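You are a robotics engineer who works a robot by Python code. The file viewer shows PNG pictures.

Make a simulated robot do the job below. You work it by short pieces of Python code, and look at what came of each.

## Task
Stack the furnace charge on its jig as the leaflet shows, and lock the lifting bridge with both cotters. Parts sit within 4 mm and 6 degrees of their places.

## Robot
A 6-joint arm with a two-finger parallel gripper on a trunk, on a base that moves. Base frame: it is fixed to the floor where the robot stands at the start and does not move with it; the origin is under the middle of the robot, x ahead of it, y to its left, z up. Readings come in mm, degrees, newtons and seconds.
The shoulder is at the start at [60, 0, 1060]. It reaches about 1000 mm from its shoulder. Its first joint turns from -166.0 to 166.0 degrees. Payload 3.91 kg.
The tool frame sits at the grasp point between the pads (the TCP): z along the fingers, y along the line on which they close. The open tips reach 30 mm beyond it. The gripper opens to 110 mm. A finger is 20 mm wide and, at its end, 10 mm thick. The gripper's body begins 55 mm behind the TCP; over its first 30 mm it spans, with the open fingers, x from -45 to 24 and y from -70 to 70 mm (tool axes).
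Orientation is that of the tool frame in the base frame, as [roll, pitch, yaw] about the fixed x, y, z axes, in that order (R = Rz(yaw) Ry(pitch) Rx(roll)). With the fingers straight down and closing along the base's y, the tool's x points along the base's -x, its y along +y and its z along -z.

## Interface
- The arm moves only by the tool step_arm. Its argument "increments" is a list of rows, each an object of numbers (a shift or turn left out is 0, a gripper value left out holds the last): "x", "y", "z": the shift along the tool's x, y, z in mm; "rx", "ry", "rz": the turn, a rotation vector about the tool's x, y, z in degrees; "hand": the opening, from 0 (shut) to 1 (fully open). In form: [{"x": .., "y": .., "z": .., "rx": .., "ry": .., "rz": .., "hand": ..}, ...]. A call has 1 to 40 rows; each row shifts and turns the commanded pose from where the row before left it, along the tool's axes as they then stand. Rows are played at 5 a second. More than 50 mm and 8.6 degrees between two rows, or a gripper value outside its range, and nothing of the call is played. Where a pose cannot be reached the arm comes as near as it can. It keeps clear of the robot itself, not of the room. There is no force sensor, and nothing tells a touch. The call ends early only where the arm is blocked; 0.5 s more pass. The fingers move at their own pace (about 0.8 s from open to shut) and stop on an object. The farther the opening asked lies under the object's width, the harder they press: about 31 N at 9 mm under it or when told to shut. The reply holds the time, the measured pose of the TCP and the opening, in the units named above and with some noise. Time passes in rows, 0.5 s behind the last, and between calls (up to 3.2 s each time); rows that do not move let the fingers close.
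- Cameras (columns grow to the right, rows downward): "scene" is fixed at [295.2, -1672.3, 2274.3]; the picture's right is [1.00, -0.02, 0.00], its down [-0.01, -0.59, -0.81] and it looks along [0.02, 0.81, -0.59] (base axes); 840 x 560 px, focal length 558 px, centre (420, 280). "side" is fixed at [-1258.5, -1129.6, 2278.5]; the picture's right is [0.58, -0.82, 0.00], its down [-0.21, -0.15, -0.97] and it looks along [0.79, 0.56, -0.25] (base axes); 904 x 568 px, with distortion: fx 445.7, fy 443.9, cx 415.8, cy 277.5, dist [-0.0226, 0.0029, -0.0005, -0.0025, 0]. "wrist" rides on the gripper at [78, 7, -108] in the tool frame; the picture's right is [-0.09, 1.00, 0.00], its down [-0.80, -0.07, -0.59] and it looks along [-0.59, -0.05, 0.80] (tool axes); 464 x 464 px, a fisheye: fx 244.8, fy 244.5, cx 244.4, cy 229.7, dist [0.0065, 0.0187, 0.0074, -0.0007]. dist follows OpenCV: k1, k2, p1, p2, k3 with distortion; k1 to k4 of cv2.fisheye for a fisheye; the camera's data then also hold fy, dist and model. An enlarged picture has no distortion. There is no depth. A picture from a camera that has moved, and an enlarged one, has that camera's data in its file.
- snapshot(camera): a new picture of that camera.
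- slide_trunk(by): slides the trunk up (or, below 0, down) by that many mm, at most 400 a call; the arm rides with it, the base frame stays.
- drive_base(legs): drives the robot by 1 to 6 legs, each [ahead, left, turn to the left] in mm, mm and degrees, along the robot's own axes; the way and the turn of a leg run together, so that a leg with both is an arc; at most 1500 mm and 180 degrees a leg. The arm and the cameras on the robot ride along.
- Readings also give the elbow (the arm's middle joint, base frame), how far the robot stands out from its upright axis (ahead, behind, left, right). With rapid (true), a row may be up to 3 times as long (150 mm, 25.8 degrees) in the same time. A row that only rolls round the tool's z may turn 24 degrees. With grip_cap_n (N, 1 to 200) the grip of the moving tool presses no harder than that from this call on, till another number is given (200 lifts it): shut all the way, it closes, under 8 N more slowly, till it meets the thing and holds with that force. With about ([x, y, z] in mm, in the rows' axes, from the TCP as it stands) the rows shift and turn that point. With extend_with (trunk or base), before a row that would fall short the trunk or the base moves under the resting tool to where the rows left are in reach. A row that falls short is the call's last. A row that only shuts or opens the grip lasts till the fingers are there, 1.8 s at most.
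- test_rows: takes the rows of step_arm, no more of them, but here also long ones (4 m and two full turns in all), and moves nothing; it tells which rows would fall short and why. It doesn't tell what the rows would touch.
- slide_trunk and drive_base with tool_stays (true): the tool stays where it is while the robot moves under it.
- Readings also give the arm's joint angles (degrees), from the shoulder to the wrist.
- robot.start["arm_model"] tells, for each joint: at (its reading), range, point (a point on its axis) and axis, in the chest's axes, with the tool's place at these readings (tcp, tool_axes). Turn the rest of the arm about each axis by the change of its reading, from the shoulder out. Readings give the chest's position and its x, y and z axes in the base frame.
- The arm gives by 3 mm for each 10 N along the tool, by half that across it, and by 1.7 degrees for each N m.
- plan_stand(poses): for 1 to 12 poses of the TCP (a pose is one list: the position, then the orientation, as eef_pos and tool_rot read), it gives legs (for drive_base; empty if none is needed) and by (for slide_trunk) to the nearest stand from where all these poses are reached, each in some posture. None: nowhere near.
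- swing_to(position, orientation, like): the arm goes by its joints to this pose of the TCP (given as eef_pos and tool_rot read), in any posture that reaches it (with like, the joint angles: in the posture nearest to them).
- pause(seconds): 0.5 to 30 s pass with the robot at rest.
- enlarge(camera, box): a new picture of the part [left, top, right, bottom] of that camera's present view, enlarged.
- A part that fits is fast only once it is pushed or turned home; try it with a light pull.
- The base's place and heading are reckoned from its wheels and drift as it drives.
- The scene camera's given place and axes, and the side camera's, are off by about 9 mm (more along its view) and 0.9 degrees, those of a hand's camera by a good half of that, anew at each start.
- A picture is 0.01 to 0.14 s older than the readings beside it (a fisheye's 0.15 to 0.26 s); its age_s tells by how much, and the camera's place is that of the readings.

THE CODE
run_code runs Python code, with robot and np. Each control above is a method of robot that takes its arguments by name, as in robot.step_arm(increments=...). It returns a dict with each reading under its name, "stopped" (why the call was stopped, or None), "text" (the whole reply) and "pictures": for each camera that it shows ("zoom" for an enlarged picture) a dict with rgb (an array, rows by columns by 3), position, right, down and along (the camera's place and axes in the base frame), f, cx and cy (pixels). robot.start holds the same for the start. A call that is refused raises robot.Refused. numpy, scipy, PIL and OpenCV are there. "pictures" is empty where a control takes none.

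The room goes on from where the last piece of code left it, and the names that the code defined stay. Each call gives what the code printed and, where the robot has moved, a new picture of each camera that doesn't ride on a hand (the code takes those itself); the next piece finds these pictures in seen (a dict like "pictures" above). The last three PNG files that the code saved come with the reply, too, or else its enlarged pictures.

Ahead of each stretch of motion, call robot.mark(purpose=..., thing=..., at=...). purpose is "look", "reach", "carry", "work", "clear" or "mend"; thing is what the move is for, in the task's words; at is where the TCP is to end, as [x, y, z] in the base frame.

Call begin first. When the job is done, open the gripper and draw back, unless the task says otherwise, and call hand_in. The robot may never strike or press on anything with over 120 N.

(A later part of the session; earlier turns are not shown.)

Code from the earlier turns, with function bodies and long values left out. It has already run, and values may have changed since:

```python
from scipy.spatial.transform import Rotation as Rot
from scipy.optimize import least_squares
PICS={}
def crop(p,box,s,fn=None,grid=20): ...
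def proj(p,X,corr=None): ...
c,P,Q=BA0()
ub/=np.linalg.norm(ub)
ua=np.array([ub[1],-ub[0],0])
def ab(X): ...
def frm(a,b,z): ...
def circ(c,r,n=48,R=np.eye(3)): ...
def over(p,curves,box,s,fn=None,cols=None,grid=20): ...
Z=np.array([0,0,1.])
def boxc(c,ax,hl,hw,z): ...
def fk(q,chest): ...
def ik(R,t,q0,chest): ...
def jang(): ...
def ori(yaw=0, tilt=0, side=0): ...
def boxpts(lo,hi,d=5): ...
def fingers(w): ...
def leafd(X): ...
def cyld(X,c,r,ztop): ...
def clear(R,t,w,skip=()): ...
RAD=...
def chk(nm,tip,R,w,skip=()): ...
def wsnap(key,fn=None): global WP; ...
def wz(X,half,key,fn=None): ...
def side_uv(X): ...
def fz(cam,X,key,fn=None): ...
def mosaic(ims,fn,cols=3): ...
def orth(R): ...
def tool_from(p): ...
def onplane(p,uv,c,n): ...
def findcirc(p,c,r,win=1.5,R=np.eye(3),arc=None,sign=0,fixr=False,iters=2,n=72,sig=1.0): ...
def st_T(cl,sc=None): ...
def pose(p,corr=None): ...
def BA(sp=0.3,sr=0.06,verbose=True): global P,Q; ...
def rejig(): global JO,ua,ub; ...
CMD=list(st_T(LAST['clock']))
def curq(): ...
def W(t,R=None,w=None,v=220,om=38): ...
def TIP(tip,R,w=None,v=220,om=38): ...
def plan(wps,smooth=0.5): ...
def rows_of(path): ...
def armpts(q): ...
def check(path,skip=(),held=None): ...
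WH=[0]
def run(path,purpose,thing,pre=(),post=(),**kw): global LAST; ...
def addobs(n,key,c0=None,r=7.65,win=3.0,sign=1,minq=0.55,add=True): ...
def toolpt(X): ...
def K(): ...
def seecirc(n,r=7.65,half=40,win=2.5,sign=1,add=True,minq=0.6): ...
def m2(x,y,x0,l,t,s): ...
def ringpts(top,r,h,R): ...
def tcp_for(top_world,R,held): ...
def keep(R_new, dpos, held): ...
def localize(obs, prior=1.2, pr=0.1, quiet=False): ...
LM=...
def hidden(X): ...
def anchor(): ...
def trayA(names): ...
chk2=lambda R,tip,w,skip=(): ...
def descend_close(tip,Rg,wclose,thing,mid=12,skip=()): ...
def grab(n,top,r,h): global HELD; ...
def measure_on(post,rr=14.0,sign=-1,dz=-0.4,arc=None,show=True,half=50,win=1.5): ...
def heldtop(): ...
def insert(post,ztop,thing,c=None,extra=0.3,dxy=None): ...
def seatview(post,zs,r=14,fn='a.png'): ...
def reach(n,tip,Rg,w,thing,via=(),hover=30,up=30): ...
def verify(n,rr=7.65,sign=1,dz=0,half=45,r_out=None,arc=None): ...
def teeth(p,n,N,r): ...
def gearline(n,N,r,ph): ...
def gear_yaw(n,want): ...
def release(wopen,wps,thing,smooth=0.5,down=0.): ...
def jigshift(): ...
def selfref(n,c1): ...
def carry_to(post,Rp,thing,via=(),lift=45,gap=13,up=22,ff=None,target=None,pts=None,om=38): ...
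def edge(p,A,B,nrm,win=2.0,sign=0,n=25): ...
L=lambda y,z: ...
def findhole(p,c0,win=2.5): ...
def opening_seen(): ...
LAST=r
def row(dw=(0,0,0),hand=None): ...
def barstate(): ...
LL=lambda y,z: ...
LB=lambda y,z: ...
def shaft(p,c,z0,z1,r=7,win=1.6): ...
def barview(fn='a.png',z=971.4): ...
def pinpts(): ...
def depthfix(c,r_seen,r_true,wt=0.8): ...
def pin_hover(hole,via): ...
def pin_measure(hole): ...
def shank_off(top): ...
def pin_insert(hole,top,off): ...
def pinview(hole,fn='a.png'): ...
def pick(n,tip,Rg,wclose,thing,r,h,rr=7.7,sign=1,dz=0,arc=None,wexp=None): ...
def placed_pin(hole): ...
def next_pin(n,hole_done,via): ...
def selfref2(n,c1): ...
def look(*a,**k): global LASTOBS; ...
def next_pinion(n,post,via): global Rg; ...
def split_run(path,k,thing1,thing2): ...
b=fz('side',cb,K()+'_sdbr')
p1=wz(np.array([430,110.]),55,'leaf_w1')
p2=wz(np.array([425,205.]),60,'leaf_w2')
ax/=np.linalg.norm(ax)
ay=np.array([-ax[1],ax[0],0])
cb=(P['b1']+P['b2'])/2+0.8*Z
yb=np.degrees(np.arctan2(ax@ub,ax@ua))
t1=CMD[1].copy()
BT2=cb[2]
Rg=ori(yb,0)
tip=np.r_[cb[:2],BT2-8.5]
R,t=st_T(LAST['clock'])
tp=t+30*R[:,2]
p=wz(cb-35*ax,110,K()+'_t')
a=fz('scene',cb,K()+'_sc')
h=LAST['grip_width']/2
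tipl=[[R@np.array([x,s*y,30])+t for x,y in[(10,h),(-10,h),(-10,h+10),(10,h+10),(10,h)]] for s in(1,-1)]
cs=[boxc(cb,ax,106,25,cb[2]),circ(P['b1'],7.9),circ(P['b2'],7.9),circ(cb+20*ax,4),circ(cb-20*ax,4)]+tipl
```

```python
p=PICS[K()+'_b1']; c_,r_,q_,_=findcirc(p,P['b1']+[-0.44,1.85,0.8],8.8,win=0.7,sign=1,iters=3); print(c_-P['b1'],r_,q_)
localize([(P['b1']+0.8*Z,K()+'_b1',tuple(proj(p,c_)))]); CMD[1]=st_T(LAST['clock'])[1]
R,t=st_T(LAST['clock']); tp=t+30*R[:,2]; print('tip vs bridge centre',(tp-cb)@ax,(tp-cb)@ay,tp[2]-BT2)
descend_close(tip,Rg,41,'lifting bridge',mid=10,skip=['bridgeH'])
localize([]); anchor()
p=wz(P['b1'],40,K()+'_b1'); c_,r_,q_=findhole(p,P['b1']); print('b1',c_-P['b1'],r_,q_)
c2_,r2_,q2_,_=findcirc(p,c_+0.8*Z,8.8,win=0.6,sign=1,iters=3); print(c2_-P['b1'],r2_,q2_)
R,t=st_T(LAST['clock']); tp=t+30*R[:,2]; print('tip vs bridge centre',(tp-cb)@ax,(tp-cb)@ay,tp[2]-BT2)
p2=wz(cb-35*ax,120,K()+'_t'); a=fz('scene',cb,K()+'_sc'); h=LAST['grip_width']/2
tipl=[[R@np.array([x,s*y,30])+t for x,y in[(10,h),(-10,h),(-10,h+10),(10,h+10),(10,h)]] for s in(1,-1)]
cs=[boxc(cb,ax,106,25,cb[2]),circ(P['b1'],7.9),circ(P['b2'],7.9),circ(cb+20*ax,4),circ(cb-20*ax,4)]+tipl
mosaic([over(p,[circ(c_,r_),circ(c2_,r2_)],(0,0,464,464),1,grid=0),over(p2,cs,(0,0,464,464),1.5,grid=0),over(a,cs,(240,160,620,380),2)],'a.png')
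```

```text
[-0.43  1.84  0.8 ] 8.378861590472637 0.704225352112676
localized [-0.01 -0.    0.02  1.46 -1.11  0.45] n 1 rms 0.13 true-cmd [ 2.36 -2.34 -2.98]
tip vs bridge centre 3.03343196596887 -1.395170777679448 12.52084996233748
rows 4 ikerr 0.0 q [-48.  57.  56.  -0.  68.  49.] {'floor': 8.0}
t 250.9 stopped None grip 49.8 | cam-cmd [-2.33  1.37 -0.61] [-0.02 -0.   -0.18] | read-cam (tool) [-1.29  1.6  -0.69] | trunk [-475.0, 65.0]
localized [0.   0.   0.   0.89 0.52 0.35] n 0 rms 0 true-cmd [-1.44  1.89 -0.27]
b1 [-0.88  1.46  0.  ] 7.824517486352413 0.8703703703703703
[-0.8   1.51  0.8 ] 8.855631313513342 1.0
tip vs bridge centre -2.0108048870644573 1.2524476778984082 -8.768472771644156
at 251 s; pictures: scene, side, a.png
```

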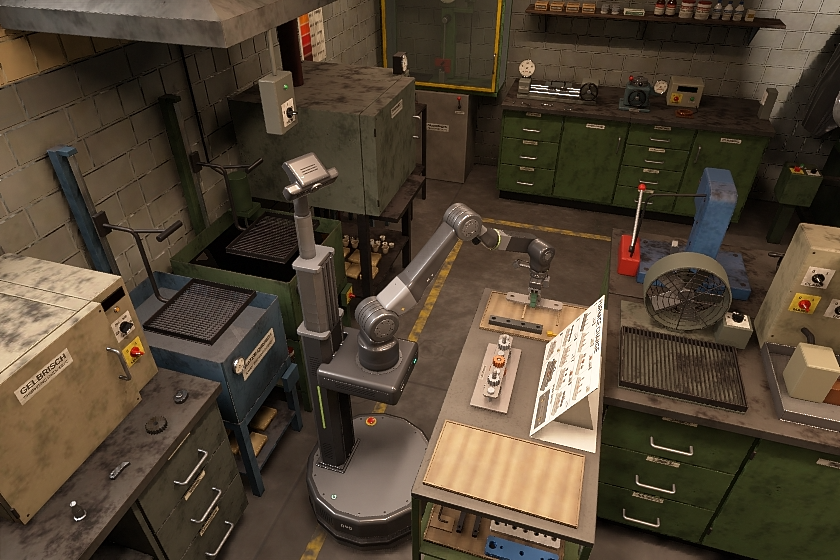

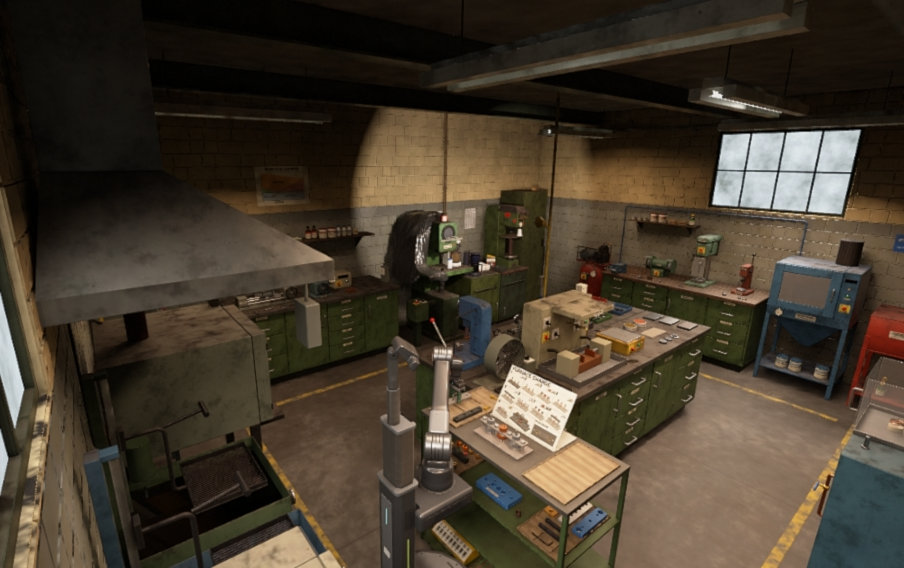

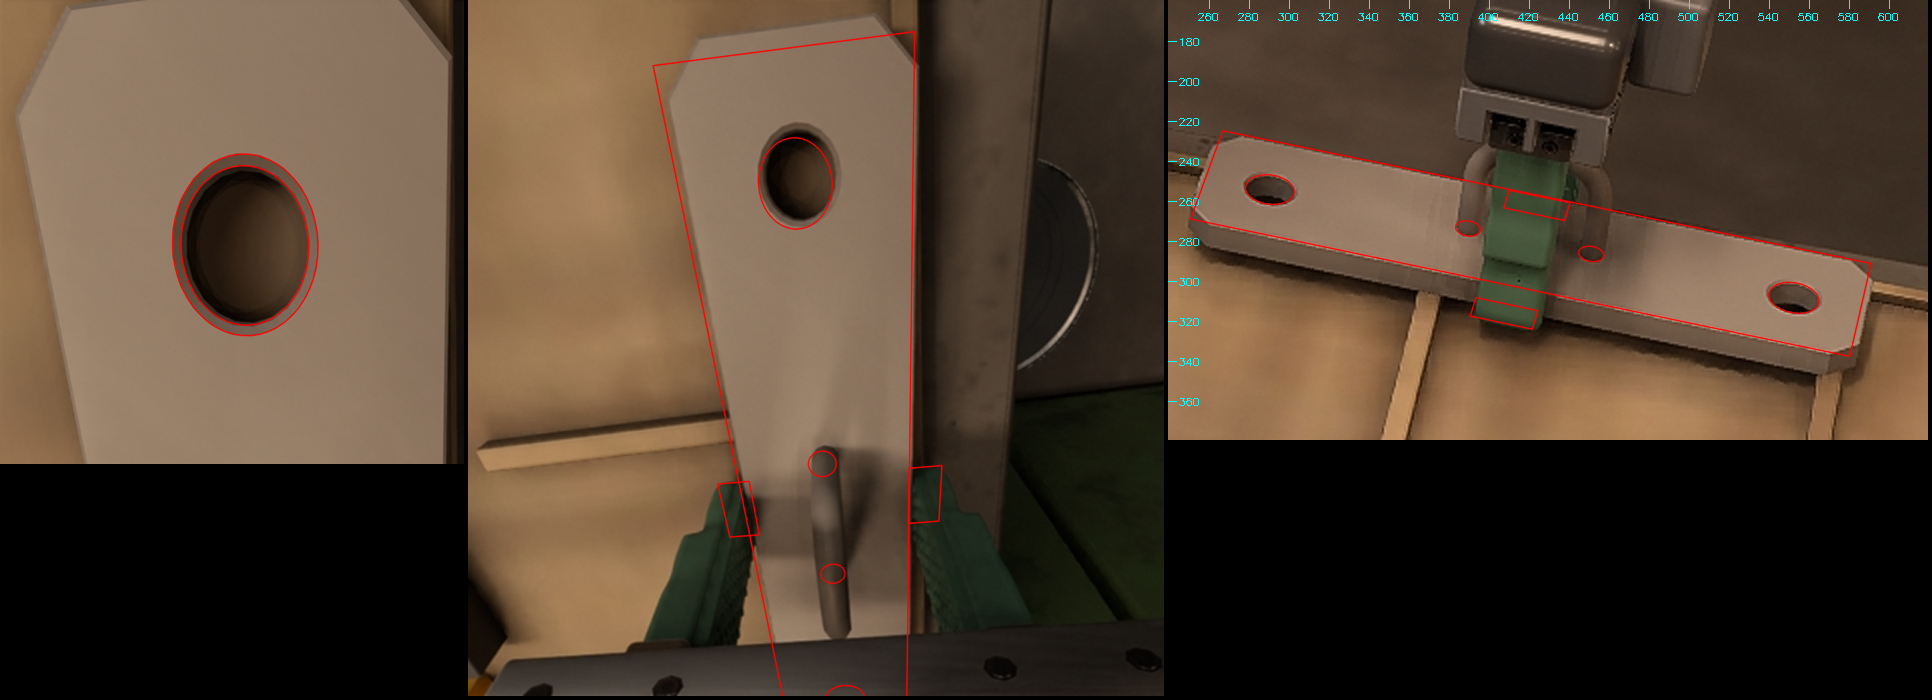

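```python
R,t=st_T(LAST['clock']); h1=c2_.copy()
cb2=h1+85*ax
e1=edge(p2,cb2-95*ax+25*ay,cb2-25*ax+25*ay,ay,1.8); e2=edge(p2,cb2-95*ax-25*ay,cb2-25*ax-25*ay,ay,1.8)
print(e1.round(2),e2.round(2))
s=np.linspace(-95,-25,25); print(np.polyfit(s,e1,1),np.polyfit(s,e2,1))
print('hole in tool',toolpt(h1),'axis in tool',R.T@ax,'up in tool',R.T@Z,'centre',toolpt(cb2))
BH=toolpt(h1); cen=np.array([BH[0]-85,0.0,BH[2]-85*(R.T@-ax)[2]])
HELD=dict(n='bridge',top=cen,R=R.T,r=25,h=10); RAD.pop('bridgeH',None); LM.pop('b1',None); WH[0]=50
brpts=boxpts([-106,-25,0],[106,25,10],6)+cen
Rp=ori(-90,0)
tgt=np.r_[(P['postL']+P['postR'])[:2]/2,1025.4+12+10]
print((P['postL']-P['postR'])@ua,(P['postL']-P['postR'])@ub)
path=carry_to(None,Rp,'lifting bridge',via=[frm(48,330,1045),frm(20,150,1074)],lift=40,target=tgt,up=20,ff=np.array([0,-0.5,1.]),pts=brpts,om=34)
for R_,t_,w_ in path:
    c=R_@cen+t_; e=[R_@(cen+[s_*106,0,10])+t_ for s_ in(1,-1)]
    print(np.round(ab(c),1),np.round(ab(e[0])),np.round(ab(e[1])))
```

```text
[-0.3  -0.3  -0.36 -0.42 -0.42 -0.36 -0.3  -0.54 -0.48 -0.48 -0.42 -0.42 -0.42 -0.6  -0.54 -0.48 -0.48 -0.42 -0.42 -0.36 -0.3  -0.3  -0.6  -0.54 -0.54] [0.6  0.48 0.66 0.6  0.54 0.48 0.48 0.48 0.42 0.48 0.3  0.3  0.36 0.48 0.3  0.36 0.48 0.36 0.18 0.36 0.18 0.42 0.36 0.18 0.06]
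[-0.   -0.53] [-0.01  0.07]
hole in tool [84.28 -0.39 21.23] axis in tool [-1.  0.  0.] up in tool [-0. -0. -1.] centre [-0.72 -0.12 21.24]
4.43658234726831e-16 169.96485647111507
rows 19 ikerr 0.0 q [-10.  22.  94.  -0.  64.  99.] {'floor': 13.1, 'h_postL': 13.0, 'h_postR': 12.9}
[ 60.9 428.7 934.9] [-45. 432. 925.] [167. 425. 925.]
[ 60.8 427.5 949.6] [-45. 432. 940.] [167. 423. 940.]
[ 59.5 417.5 971.6] [-46. 426. 962.] [165. 409. 962.]
[ 56.8 397.2 993.5] [-48. 415. 983.] [161. 380. 983.]
[  53.3  370.2 1014.3] [ -49.  400. 1004.] [ 155.  341. 1004.]
[  49.5  342.2 1033. ] [ -48.  383. 1023.] [ 147.  301. 1023.]
[  45.1  311.8 1046. ] [ -47.  364. 1036.] [ 138.  260. 1036.]
[  40.1  279.  1053.2] [ -46.  341. 1043.] [ 126.  217. 1043.]
[  34.9  245.5 1058.6] [ -43.  317. 1049.] [ 113.  174. 1049.]
[  29.7  212.  1064. ] [ -40.  292. 1054.] [  99.  132. 1054.]
[  24.5  178.4 1069.1] [ -36.  266. 1059.] [  85.   91. 1059.]
[  19.5  144.7 1072.1] [ -30.  238. 1062.] [  69.   51. 1062.]
[  14.8  110.8 1072.5] [ -24.  209. 1063.] [  54.   12. 1063.]
[  10.3   76.7 1071.3] [ -17.  179. 1061.] [  38.  -26. 1061.]
[   5.9   42.7 1070. ] [  -9.  148. 1060.] [  21.  -62. 1060.]
[   2.3   15.7 1066.2] [  -3.  122. 1056.] [   8.  -90. 1056.]
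[   0.4    1.7 1058.5] [  -0.  108. 1049.] [   1. -104. 1049.]
[   0.2   -0.5 1051.3] [   0.  106. 1041.] [   0. -106. 1041.]
[   0.2   -0.5 1048.4] [   0.  106. 1038.] [   0. -106. 1038.]
at 251 s; pictures: none, as the robot has not moved
```

```python
run(path,'carry','lifting bridge')
def bridgestate(fn='a.png'):
    look(['pinj1']); anchor(); R,t=st_T(LAST['clock'])
    hL=R@BH+t; hR=R@np.array([BH[0]-170,-BH[1],2*cen[2]-BH[2]])+t
    p=wz(hL,45,K()+'_h'); c_,r_,q_,_=findcirc(p,hL,8.85,win=0.9,sign=1,iters=3); print('near hole moved',c_-hL,round(r_,2),round(q_,2))
    ims=[]
    for nm,h in(('postL',hL),('postR',hR)):
        a=fz('scene',P[nm]+8*Z,K()+'_sc'+nm); b=fz('side',P[nm]+8*Z,K()+'_sd'+nm)
        cc,rr,qq,_=findcirc(a,h-0.8*Z,7.8,win=1.8,sign=1,iters=4); print(nm,'need',(P[nm]-h)@ua,(P[nm]-h)@ub,(P[nm]-h)[2],'scene-model',cc-h+0.8*Z,round(rr,2),round(qq,2))
        u=(hL-hR)/170; c=(hL+hR)/2; Rb=np.stack([u,np.cross(Z,u),Z],1)
        box=lambda dz:[c+sx*106*u+sy*25*Rb[:,1]-dz*Z for sx,sy in[(1,1),(1,-1),(-1,-1),(-1,1),(1,1)]]
        cs=[circ(h,8.8),circ(h-0.8*Z,7.9),box(0),box(10),circ(P[nm],3.6),circ(P[nm]-5*Z,7)]; cols=[(255,0,0)]*4+[(0,255,0)]*2
        if nm=='postL': ims.append(over(p,cs,(0,0,464,464),1.2,cols=cols,grid=0))
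        else: ims.append(WP)
        ims+=[over(a,cs,(350,210,490,340),4.2,cols=cols),over(b,cs,(390,225,510,335),5,cols=cols)]
    mosaic(ims,fn,3); return hL,hR
hL,hR=bridgestate()
```

```text
t 255.8 stopped None grip 49.8 | cam-cmd [ 0.38 -0.76 -0.31] [-0.31  0.12  0.02] | read-cam (tool) [-0.76  0.17 -0.16] | trunk [-475.0, 65.0]
  pinj1 [-0.64  0.77] 9.89 1.0 ;
localized [-0.01 -0.01 -0.02  0.53 -1.08 -0.01] n 1 rms 0.1 true-cmd [ 0.9  -1.84 -0.32]
near hole moved [ 0.09 -0.01  0.  ] 8.86 1.0
postL need -1.2212903857627926 2.041690830062318 -22.201322807494535 scene-model [-0.2  -0.87  0.  ] 8.87 0.7
postR need -1.982426985069373 2.0741195090393383 -23.095193930754704 scene-model [-0.04  0.54  0.  ] 7.79 0.75
at 256 s; pictures: scene, side, a.png
```

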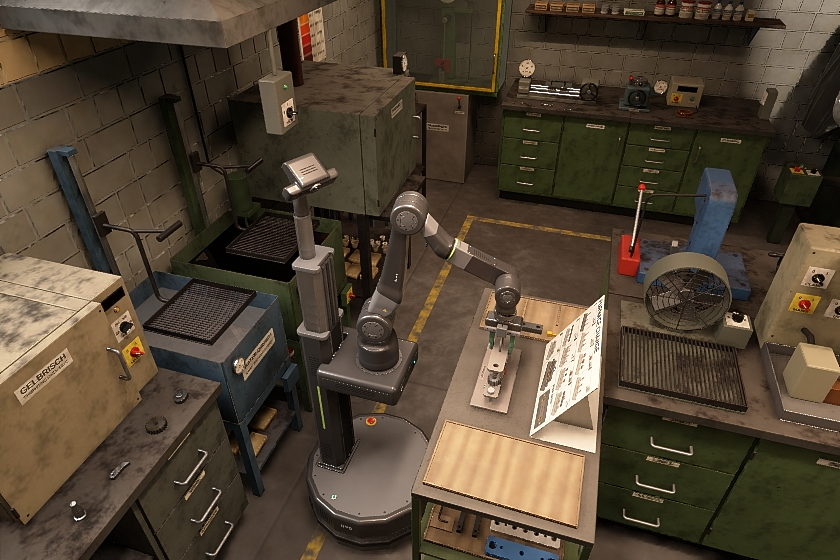

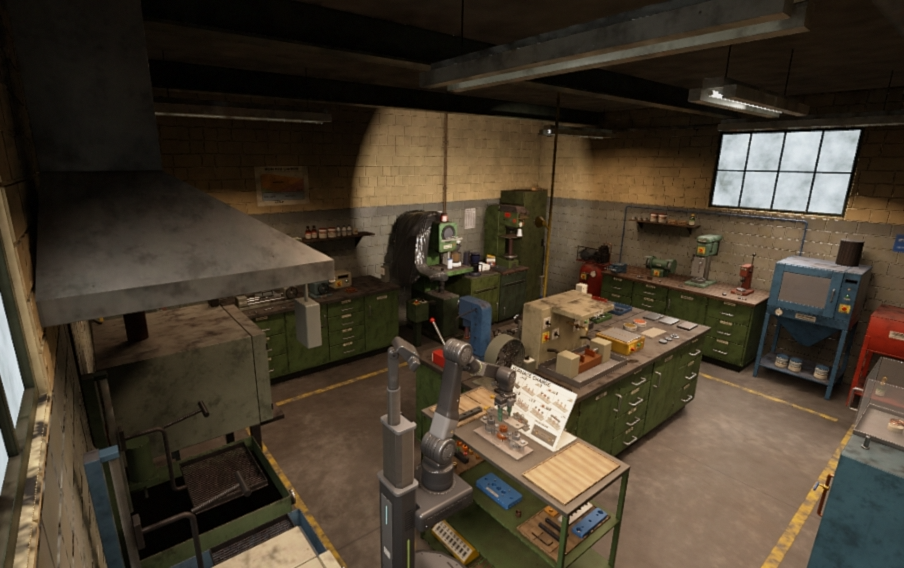

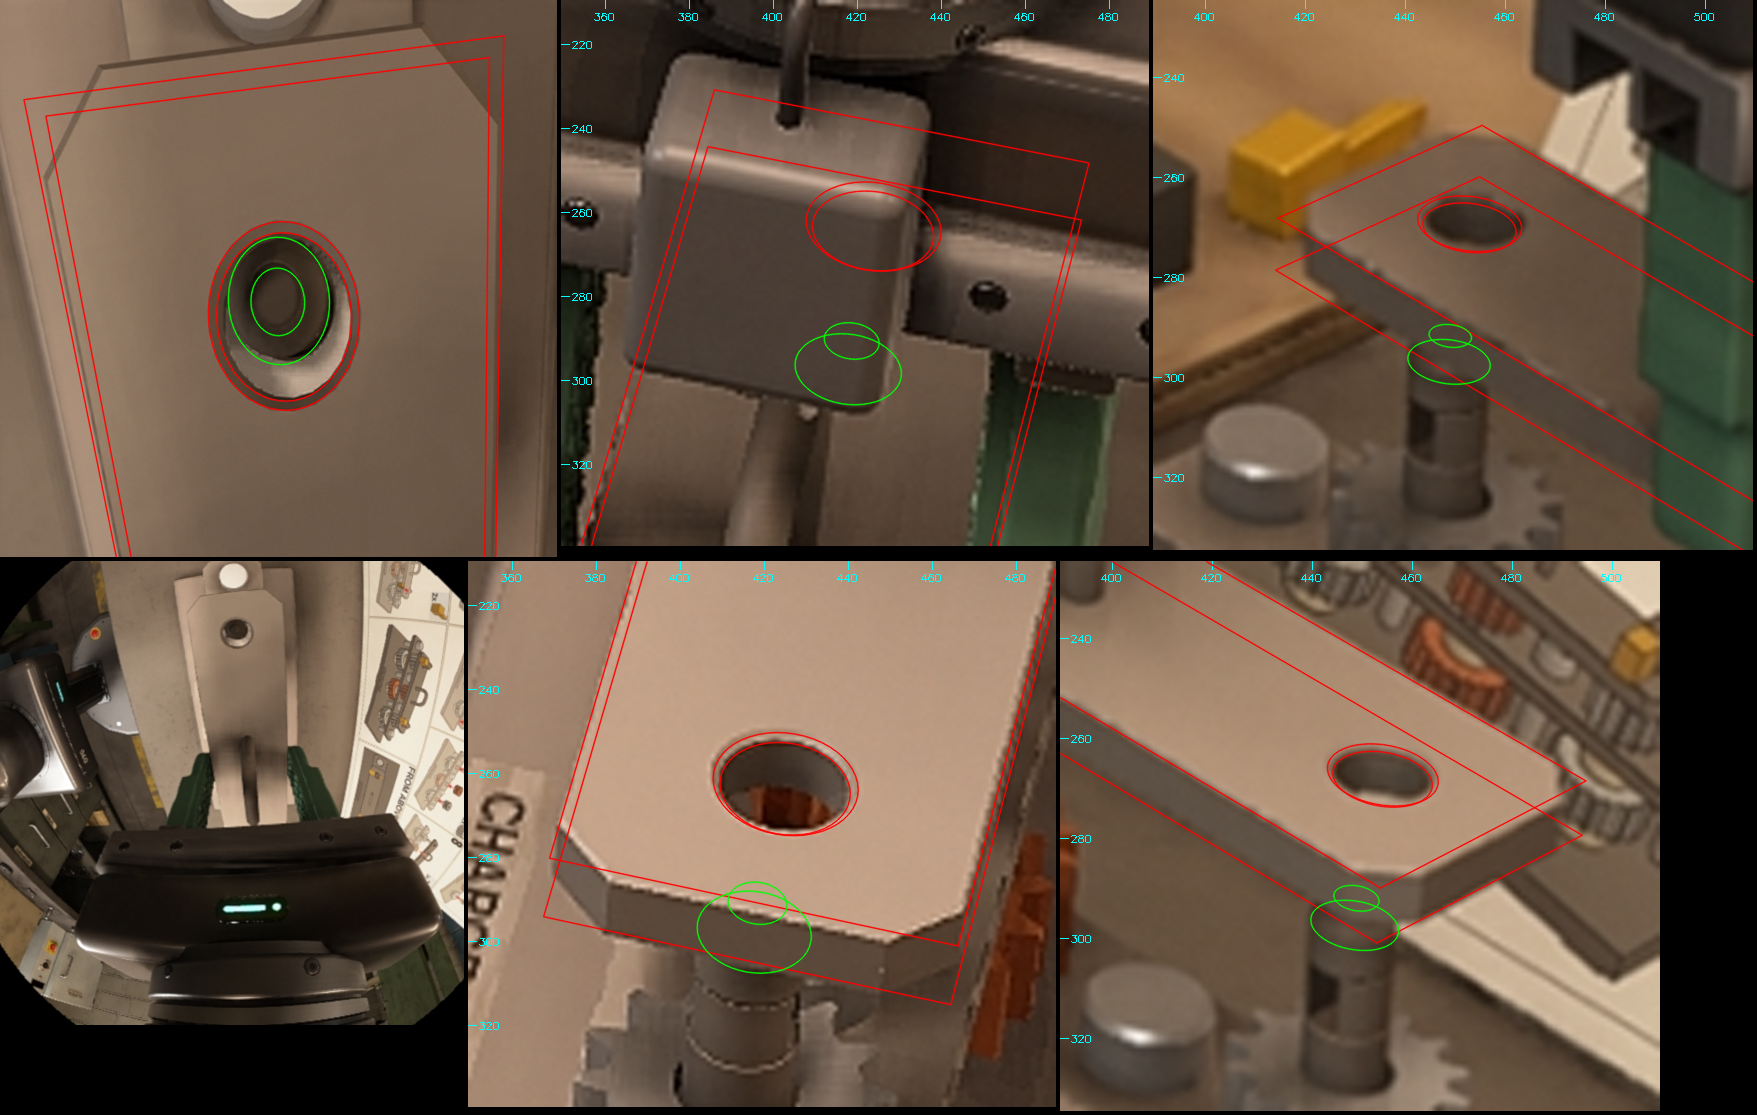

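```python
d=-1.5*ua+1.8*ub; t=CMD[1].copy(); ztop=(hL[2]+hR[2])/2; gap=ztop-10-1025.4; dz=1004.2-ztop-1.0
Rn=Rot.from_rotvec(np.radians(0.28*ua-0.22*Z)).as_matrix()@CMD[0]
print(gap,dz)
path=plan([W(t+d-Z*(gap-5),Rn,v=22),W(t+d-Z*(gap+9),v=25),W(t+d+Z*(dz+6),v=45),W(t+d+Z*dz,v=28)],0.3); check(path)
run(path,'carry','lifting bridge'); hL,hR=bridgestate(); print(hL,hR)
```

```text
12.684667992072946 -44.88466799207299
rows 9 ikerr 0.0 q [-9. 26. 97.  0. 57. 99.] {'pnM': 5.0, 'postM': 18.2}
t 257.9 stopped None grip 49.8 | cam-cmd [0.21 2.11 0.57] [-0.51 -0.06  0.05] | read-cam (tool) [ 0.18 -0.75 -1.19] | trunk [-475.0, 65.0]

localized [ 0.    0.    0.   -0.33  0.21  0.59] n 0 rms 0 true-cmd [-0.12  2.32  1.17]
near hole moved [ 0.08 -0.05  0.  ] 8.87 1.0
postL need 0.8129023027050376 -1.9736169486963775 21.287202768148063 scene-model [2.01 0.55 0.  ] 7.92 0.52
postR need 0.5325947483871979 -1.9377109213779298 20.851823258454488 scene-model [0.2  0.68 0.  ] 8.81 0.76
[ 615.14 -281.94 1004.11] [ 561.37 -443.22 1004.62]
at 258 s; pictures: scene, side, a.png
```

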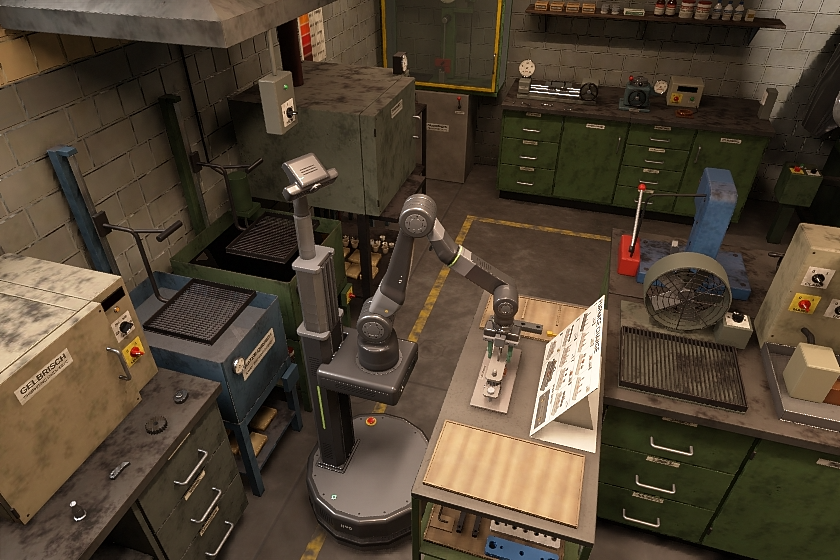

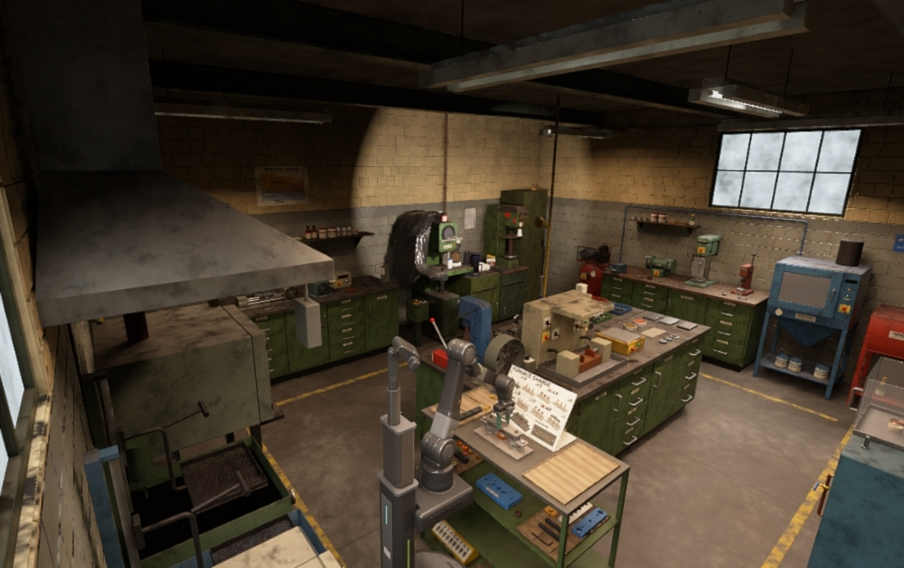

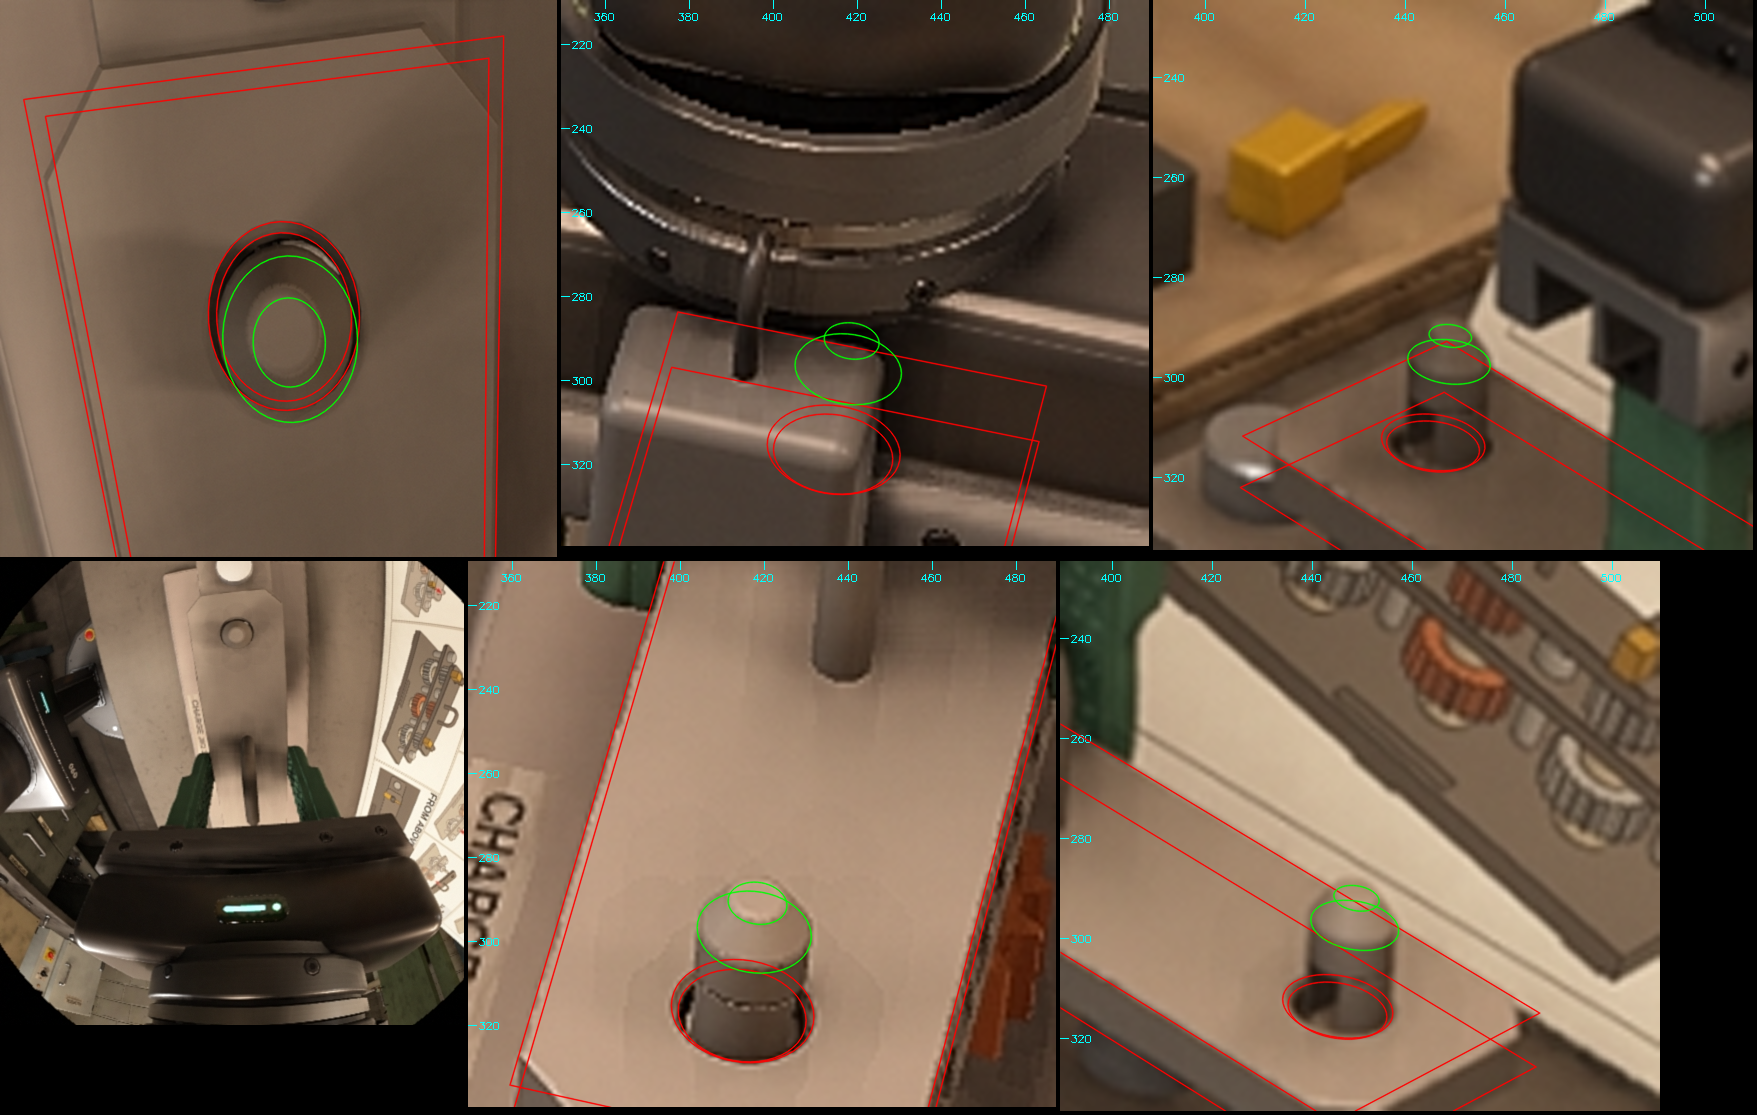

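```python
mosaic([crop(PICS['c1_a'],(70,160,390,320),5,None,20),crop(PICS['c1_b'],(90,160,410,320),5,None,20)],'a.png',1)
mosaic([crop(PICS['c1_c'],(60,140,420,340),4,None,20)],'b.png',1)
mosaic([crop(PICS['c2_b'],(140,130,300,390),4,None,20),crop(PICS['c2_c'],(130,100,320,400),4,None,20)],'c.png',2)
```

```text
at 258 s; pictures: a.png, b.png, c.png
```

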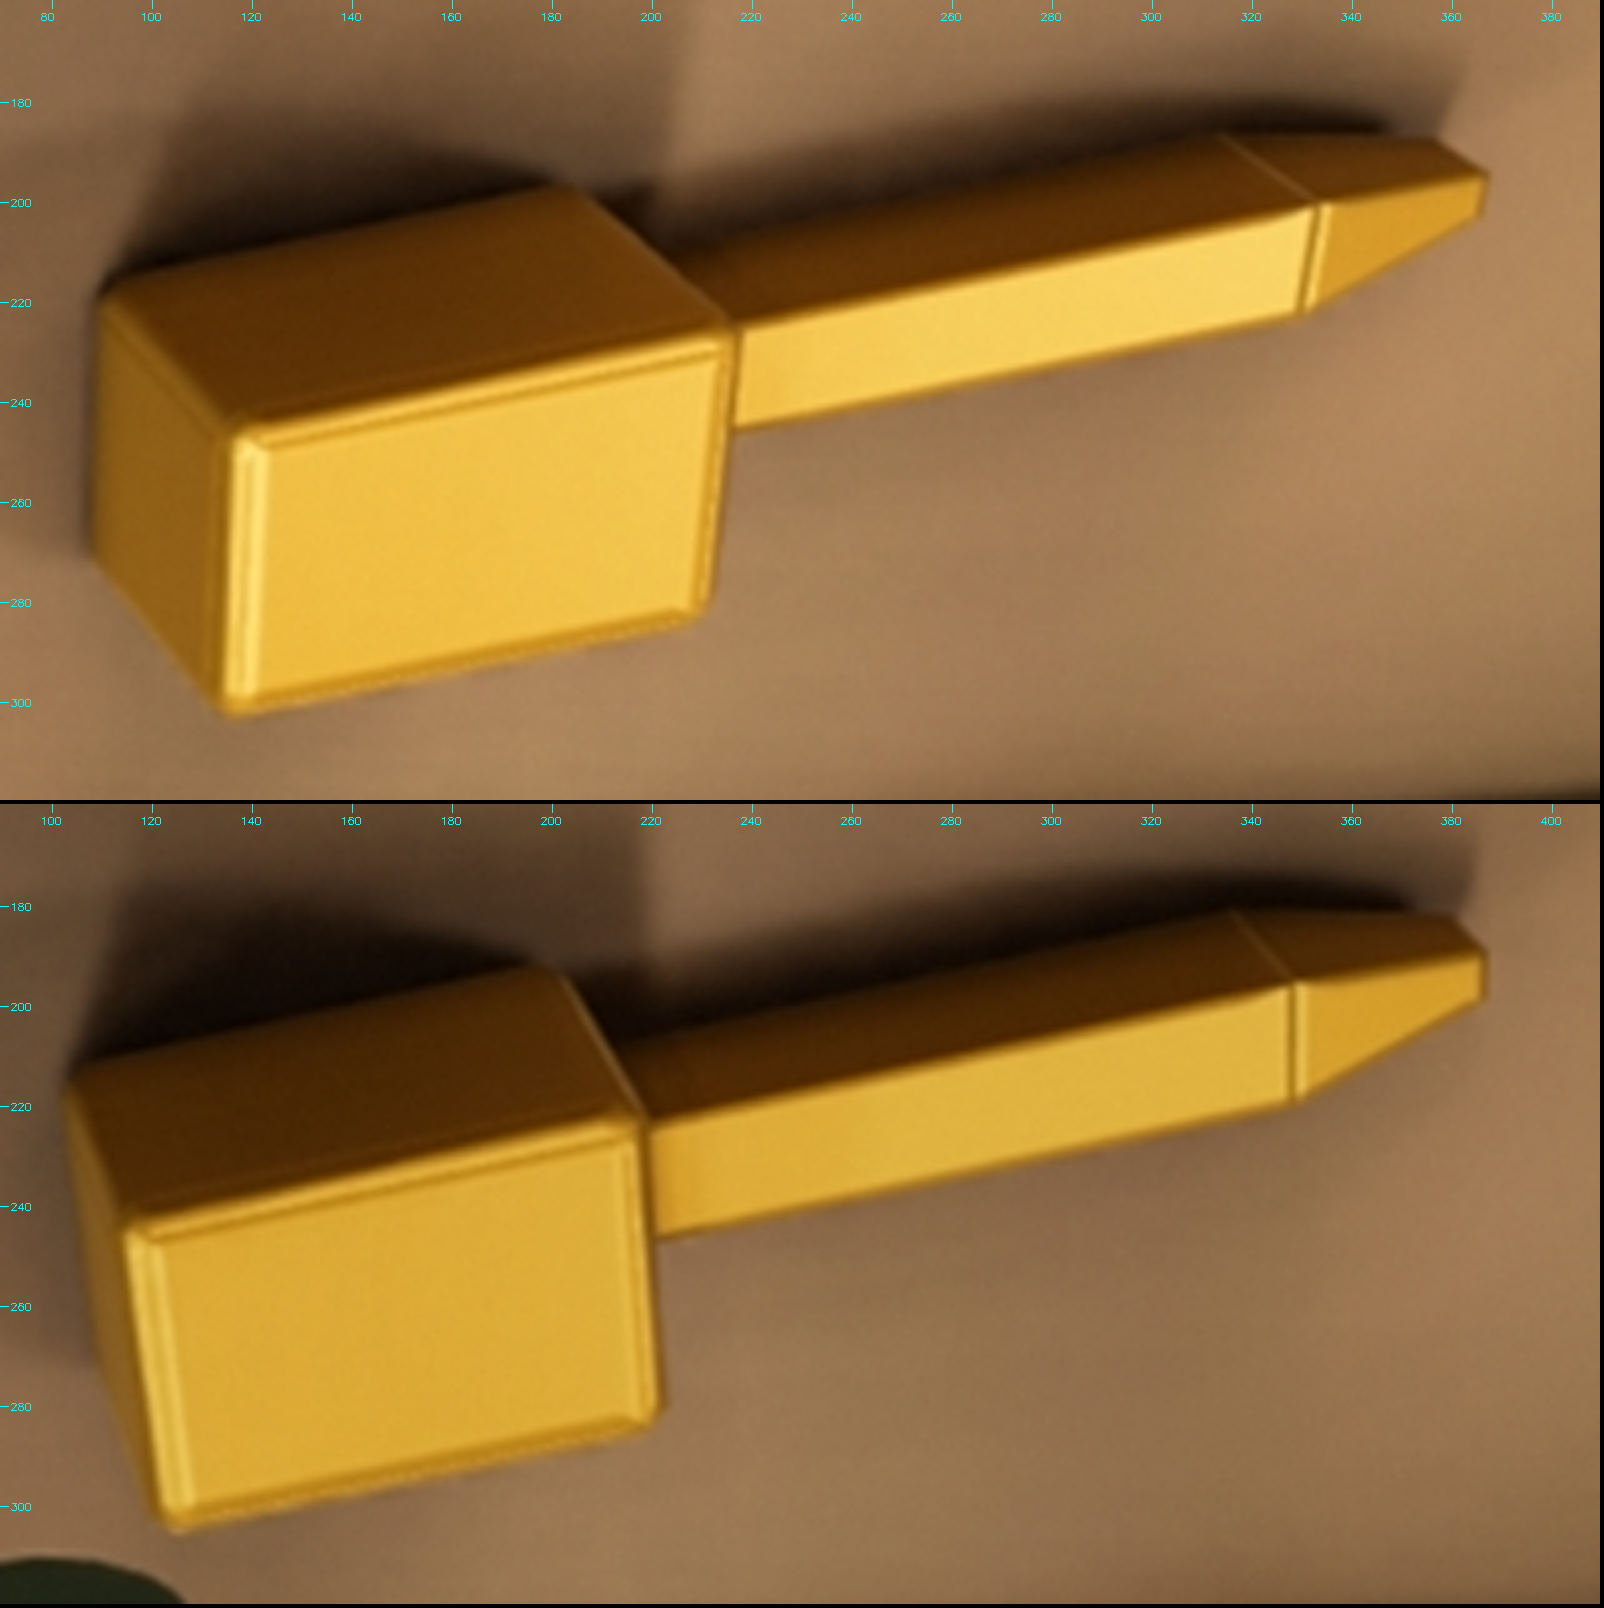

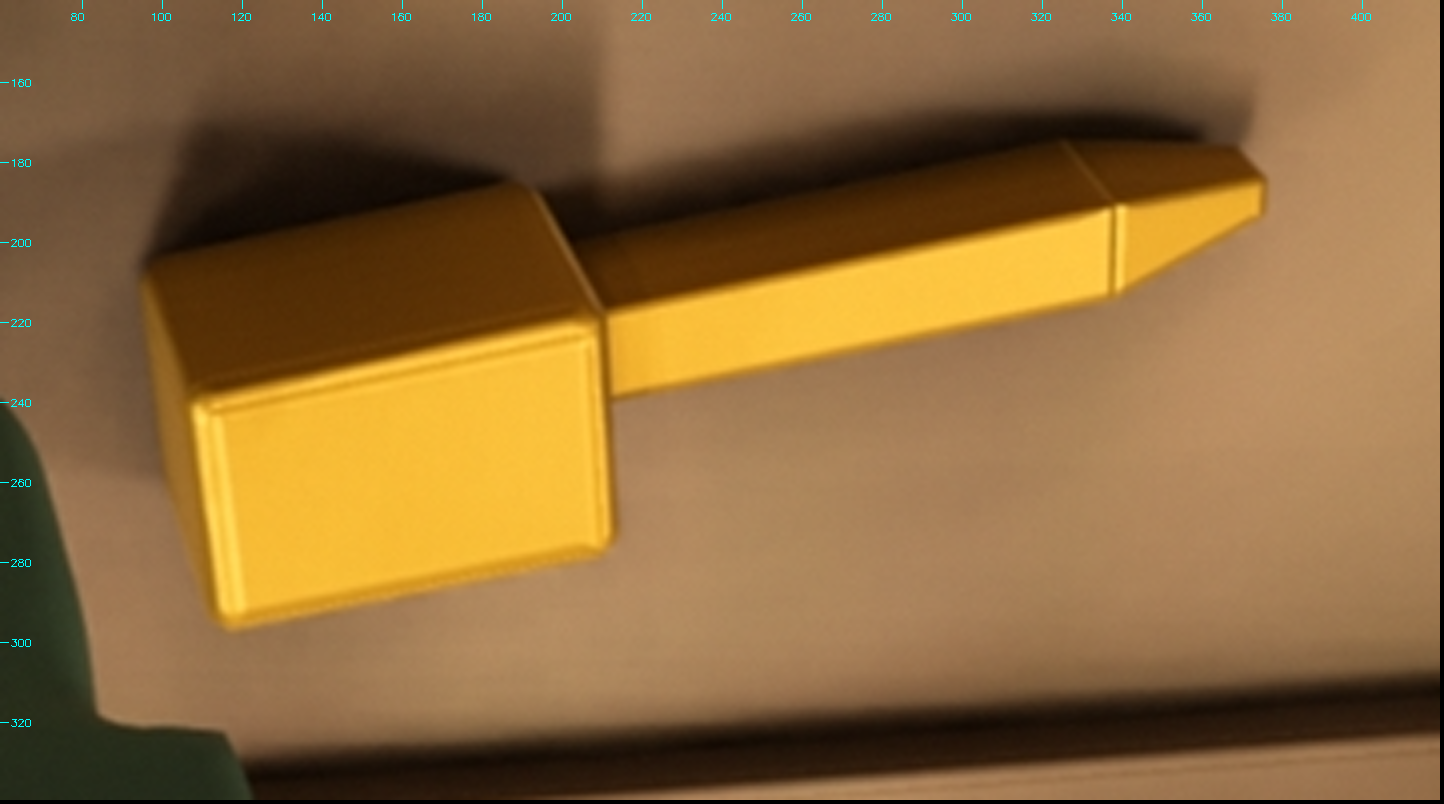

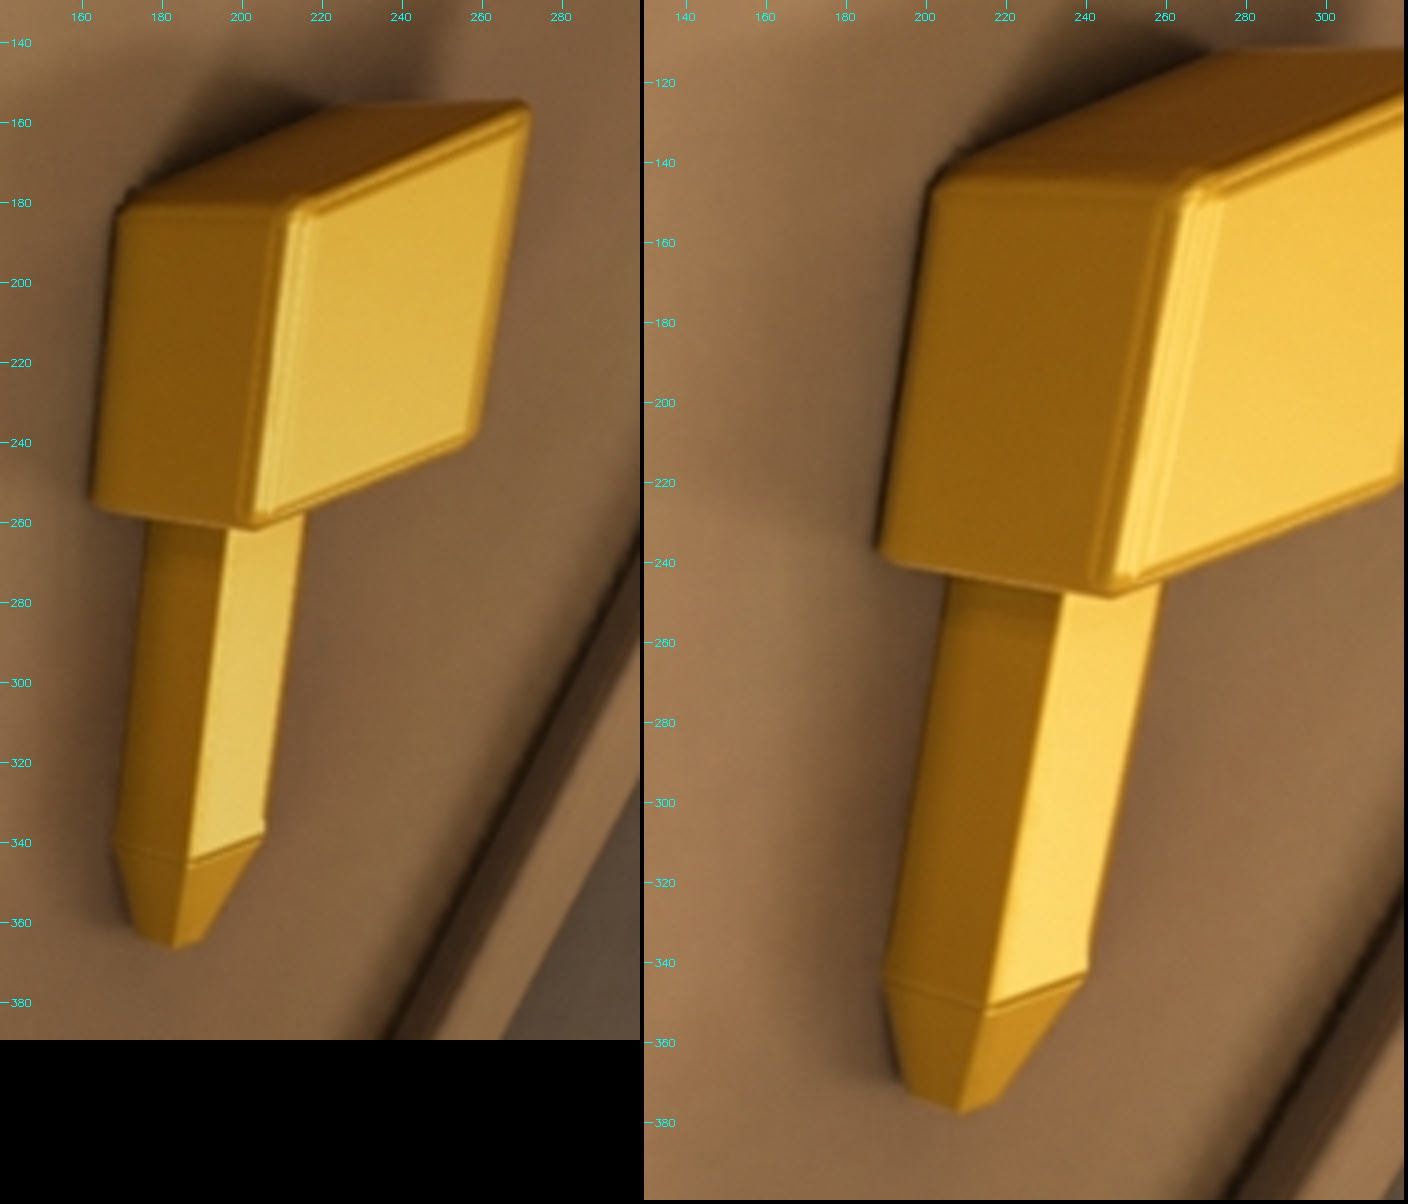

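```python
CO={'c1_a':dict(BBL=(89.2,218.0),BBR=(87.6,271.2),FBL=(183.2,195.6),BTL=(117.6,246.8),BTR=(115.2,304),FTL=(218.6,225.6),FTR=(211.6,283.6),SBL=(313.6,186.2),STL=(333.6,200.4),STR=(330.6,222.8),TBL=(356.8,187.2),TTL=(367.6,194.4),TTR=(366,202.6)),
'c1_b':dict(BBL=(102,213.2),FBL=(200.6,190.4),BTL=(115.2,244.4),BTR=(122.8,306.4),FTL=(219.2,221.8),FTR=(223.2,283.8),SBL=(336,180.6),STL=(348.4,195.6),STR=(349,219.6),TBL=(380,182),TTL=(387,189.2),TTR=(387.4,198.4)),
'c1_c':dict(BBL=(94,205.8),FBL=(192,183.8),BTL=(107.5,239),BTR=(114.5,298.3),FTL=(211.3,217.5),FTR=(213.8,277.5),SBL=(325.3,174.5),STL=(338.3,190.8),STR=(338.5,213.5),TBL=(368.8,176),TTL=(376.5,184),TTR=(376,193)),
'c2_b':dict(BBR=(168.8,180.3),BBL=(221.5,155.5),FBR=(161.8,256.3),BTR=(212.5,180.8),BTL=(273.5,153.5),FTR=(202.5,262.8),FTL=(258.5,239.5),SBR=(167.8,340.8),STR=(186.5,345.8),STL=(206.3,337.8),TBR=(173.5,363.5),TTR=(183,367),TTL=(189.8,364.3)),
'c2_c':dict(BBR=(201.3,143.3),BBL=(271.5,112),FBR=(187.5,239.5),BTR=(265,146),FTR=(245.5,249.5),SBR=(189,344),STR=(215,352),STL=(241,343.8),TBR=(195.5,373),TTR=(208.8,378),TTL=(217.8,374.5))}
def cpt(g,k):
    L_,W_,H_,w_,z0,z1,T1,T2,wt,zt0,zt1=g; s=1 if k[2]=='L' else -1; top=k[1]=='T'
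    if k[0] in 'BF': return np.array([-L_ if k[0]=='B' else 0,s*W_/2,H_ if top else 0])
    if k[0]=='S': return np.array([T1,s*w_/2,z1 if top else z0])
    if k[0]=='J': return np.array([0,s*w_/2,z1 if top else z0])
    return np.array([T2,s*wt/2,zt1 if top else zt0])
def cpose(x): return Rot.from_euler('z',jang()+x[2],degrees=True).as_matrix(), frm(x[0],x[1],x[3])
def res(x):
    g=x[:11]; r=[]
    for i,(key,d) in enumerate(CO.items()):
        R_,t_=cpose(x[11:15] if key[1]=='1' else x[15:19]); sh=x[19+3*('abc'.index(key[-1])):][:3]
        X=np.array([R_@cpt(g,k)+t_+sh for k in d]); r.append((proj(PICS[key],X)-np.array(list(d.values()))).ravel())
    r.append(x[19:]/0.7); r.append([(x[14]-912.2)/0.5,(x[18]-912.2)/0.5]); return np.concatenate(r)
x0=np.r_[20,14,16,5,0,9,28,38,2,2,7, 152,259,8,912.2, 263,316,-90,912.2, np.zeros(9)]
so=least_squares(res,x0,loss='soft_l1'); x=so.x; print(np.round(x[:11],2),np.round(x[11:19],2),np.round(x[19:],2),np.sqrt(np.mean(so.fun**2)))
G=x[:11].copy(); CP={'c1':x[11:15].copy(),'c2':x[15:19].copy()}
def cwire(R_,t_,g=None):
    g=G if g is None else g; f=lambda ks:[R_@cpt(g,k)+t_ for k in ks.split()]
    return [f('BTL FTL FTR BTR BTL BBL FBL FTL'),f('BTR BBR FBR FTR'),f('BBL BBR'),f('FBL FBR'),f('JTL STL TTL TTR STR JTR'),f('JBL SBL TBL TBR SBR JBR'),f('STL STR SBR SBL STL'),f('TTL TBL'),f('TTR TBR')]
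ims=[]
for m in CP:
    R_,t_=cpose(CP[m]); a=fz('scene',t_+8*Z,K()+'_sc'+m); b=fz('side',t_+8*Z,K()+'_sd'+m)
    ims+=[over(a,cwire(R_,t_),(370,230,490,330),5),over(b,cwire(R_,t_),(410,245,500,325),6)]
mosaic(ims,'a.png',2)
```

```text
[19.44 12.99 15.53  5.02  0.1   7.89 26.07 34.02  1.86  1.43  5.42] [151.8  261.49   8.24 912.08 267.02 319.61 -71.52 912.31] [-0.09 -0.46 -0.34  0.53 -0.06  1.18 -0.38  0.58 -0.37] 0.5655707605604693
at 258 s; pictures: a.png
```

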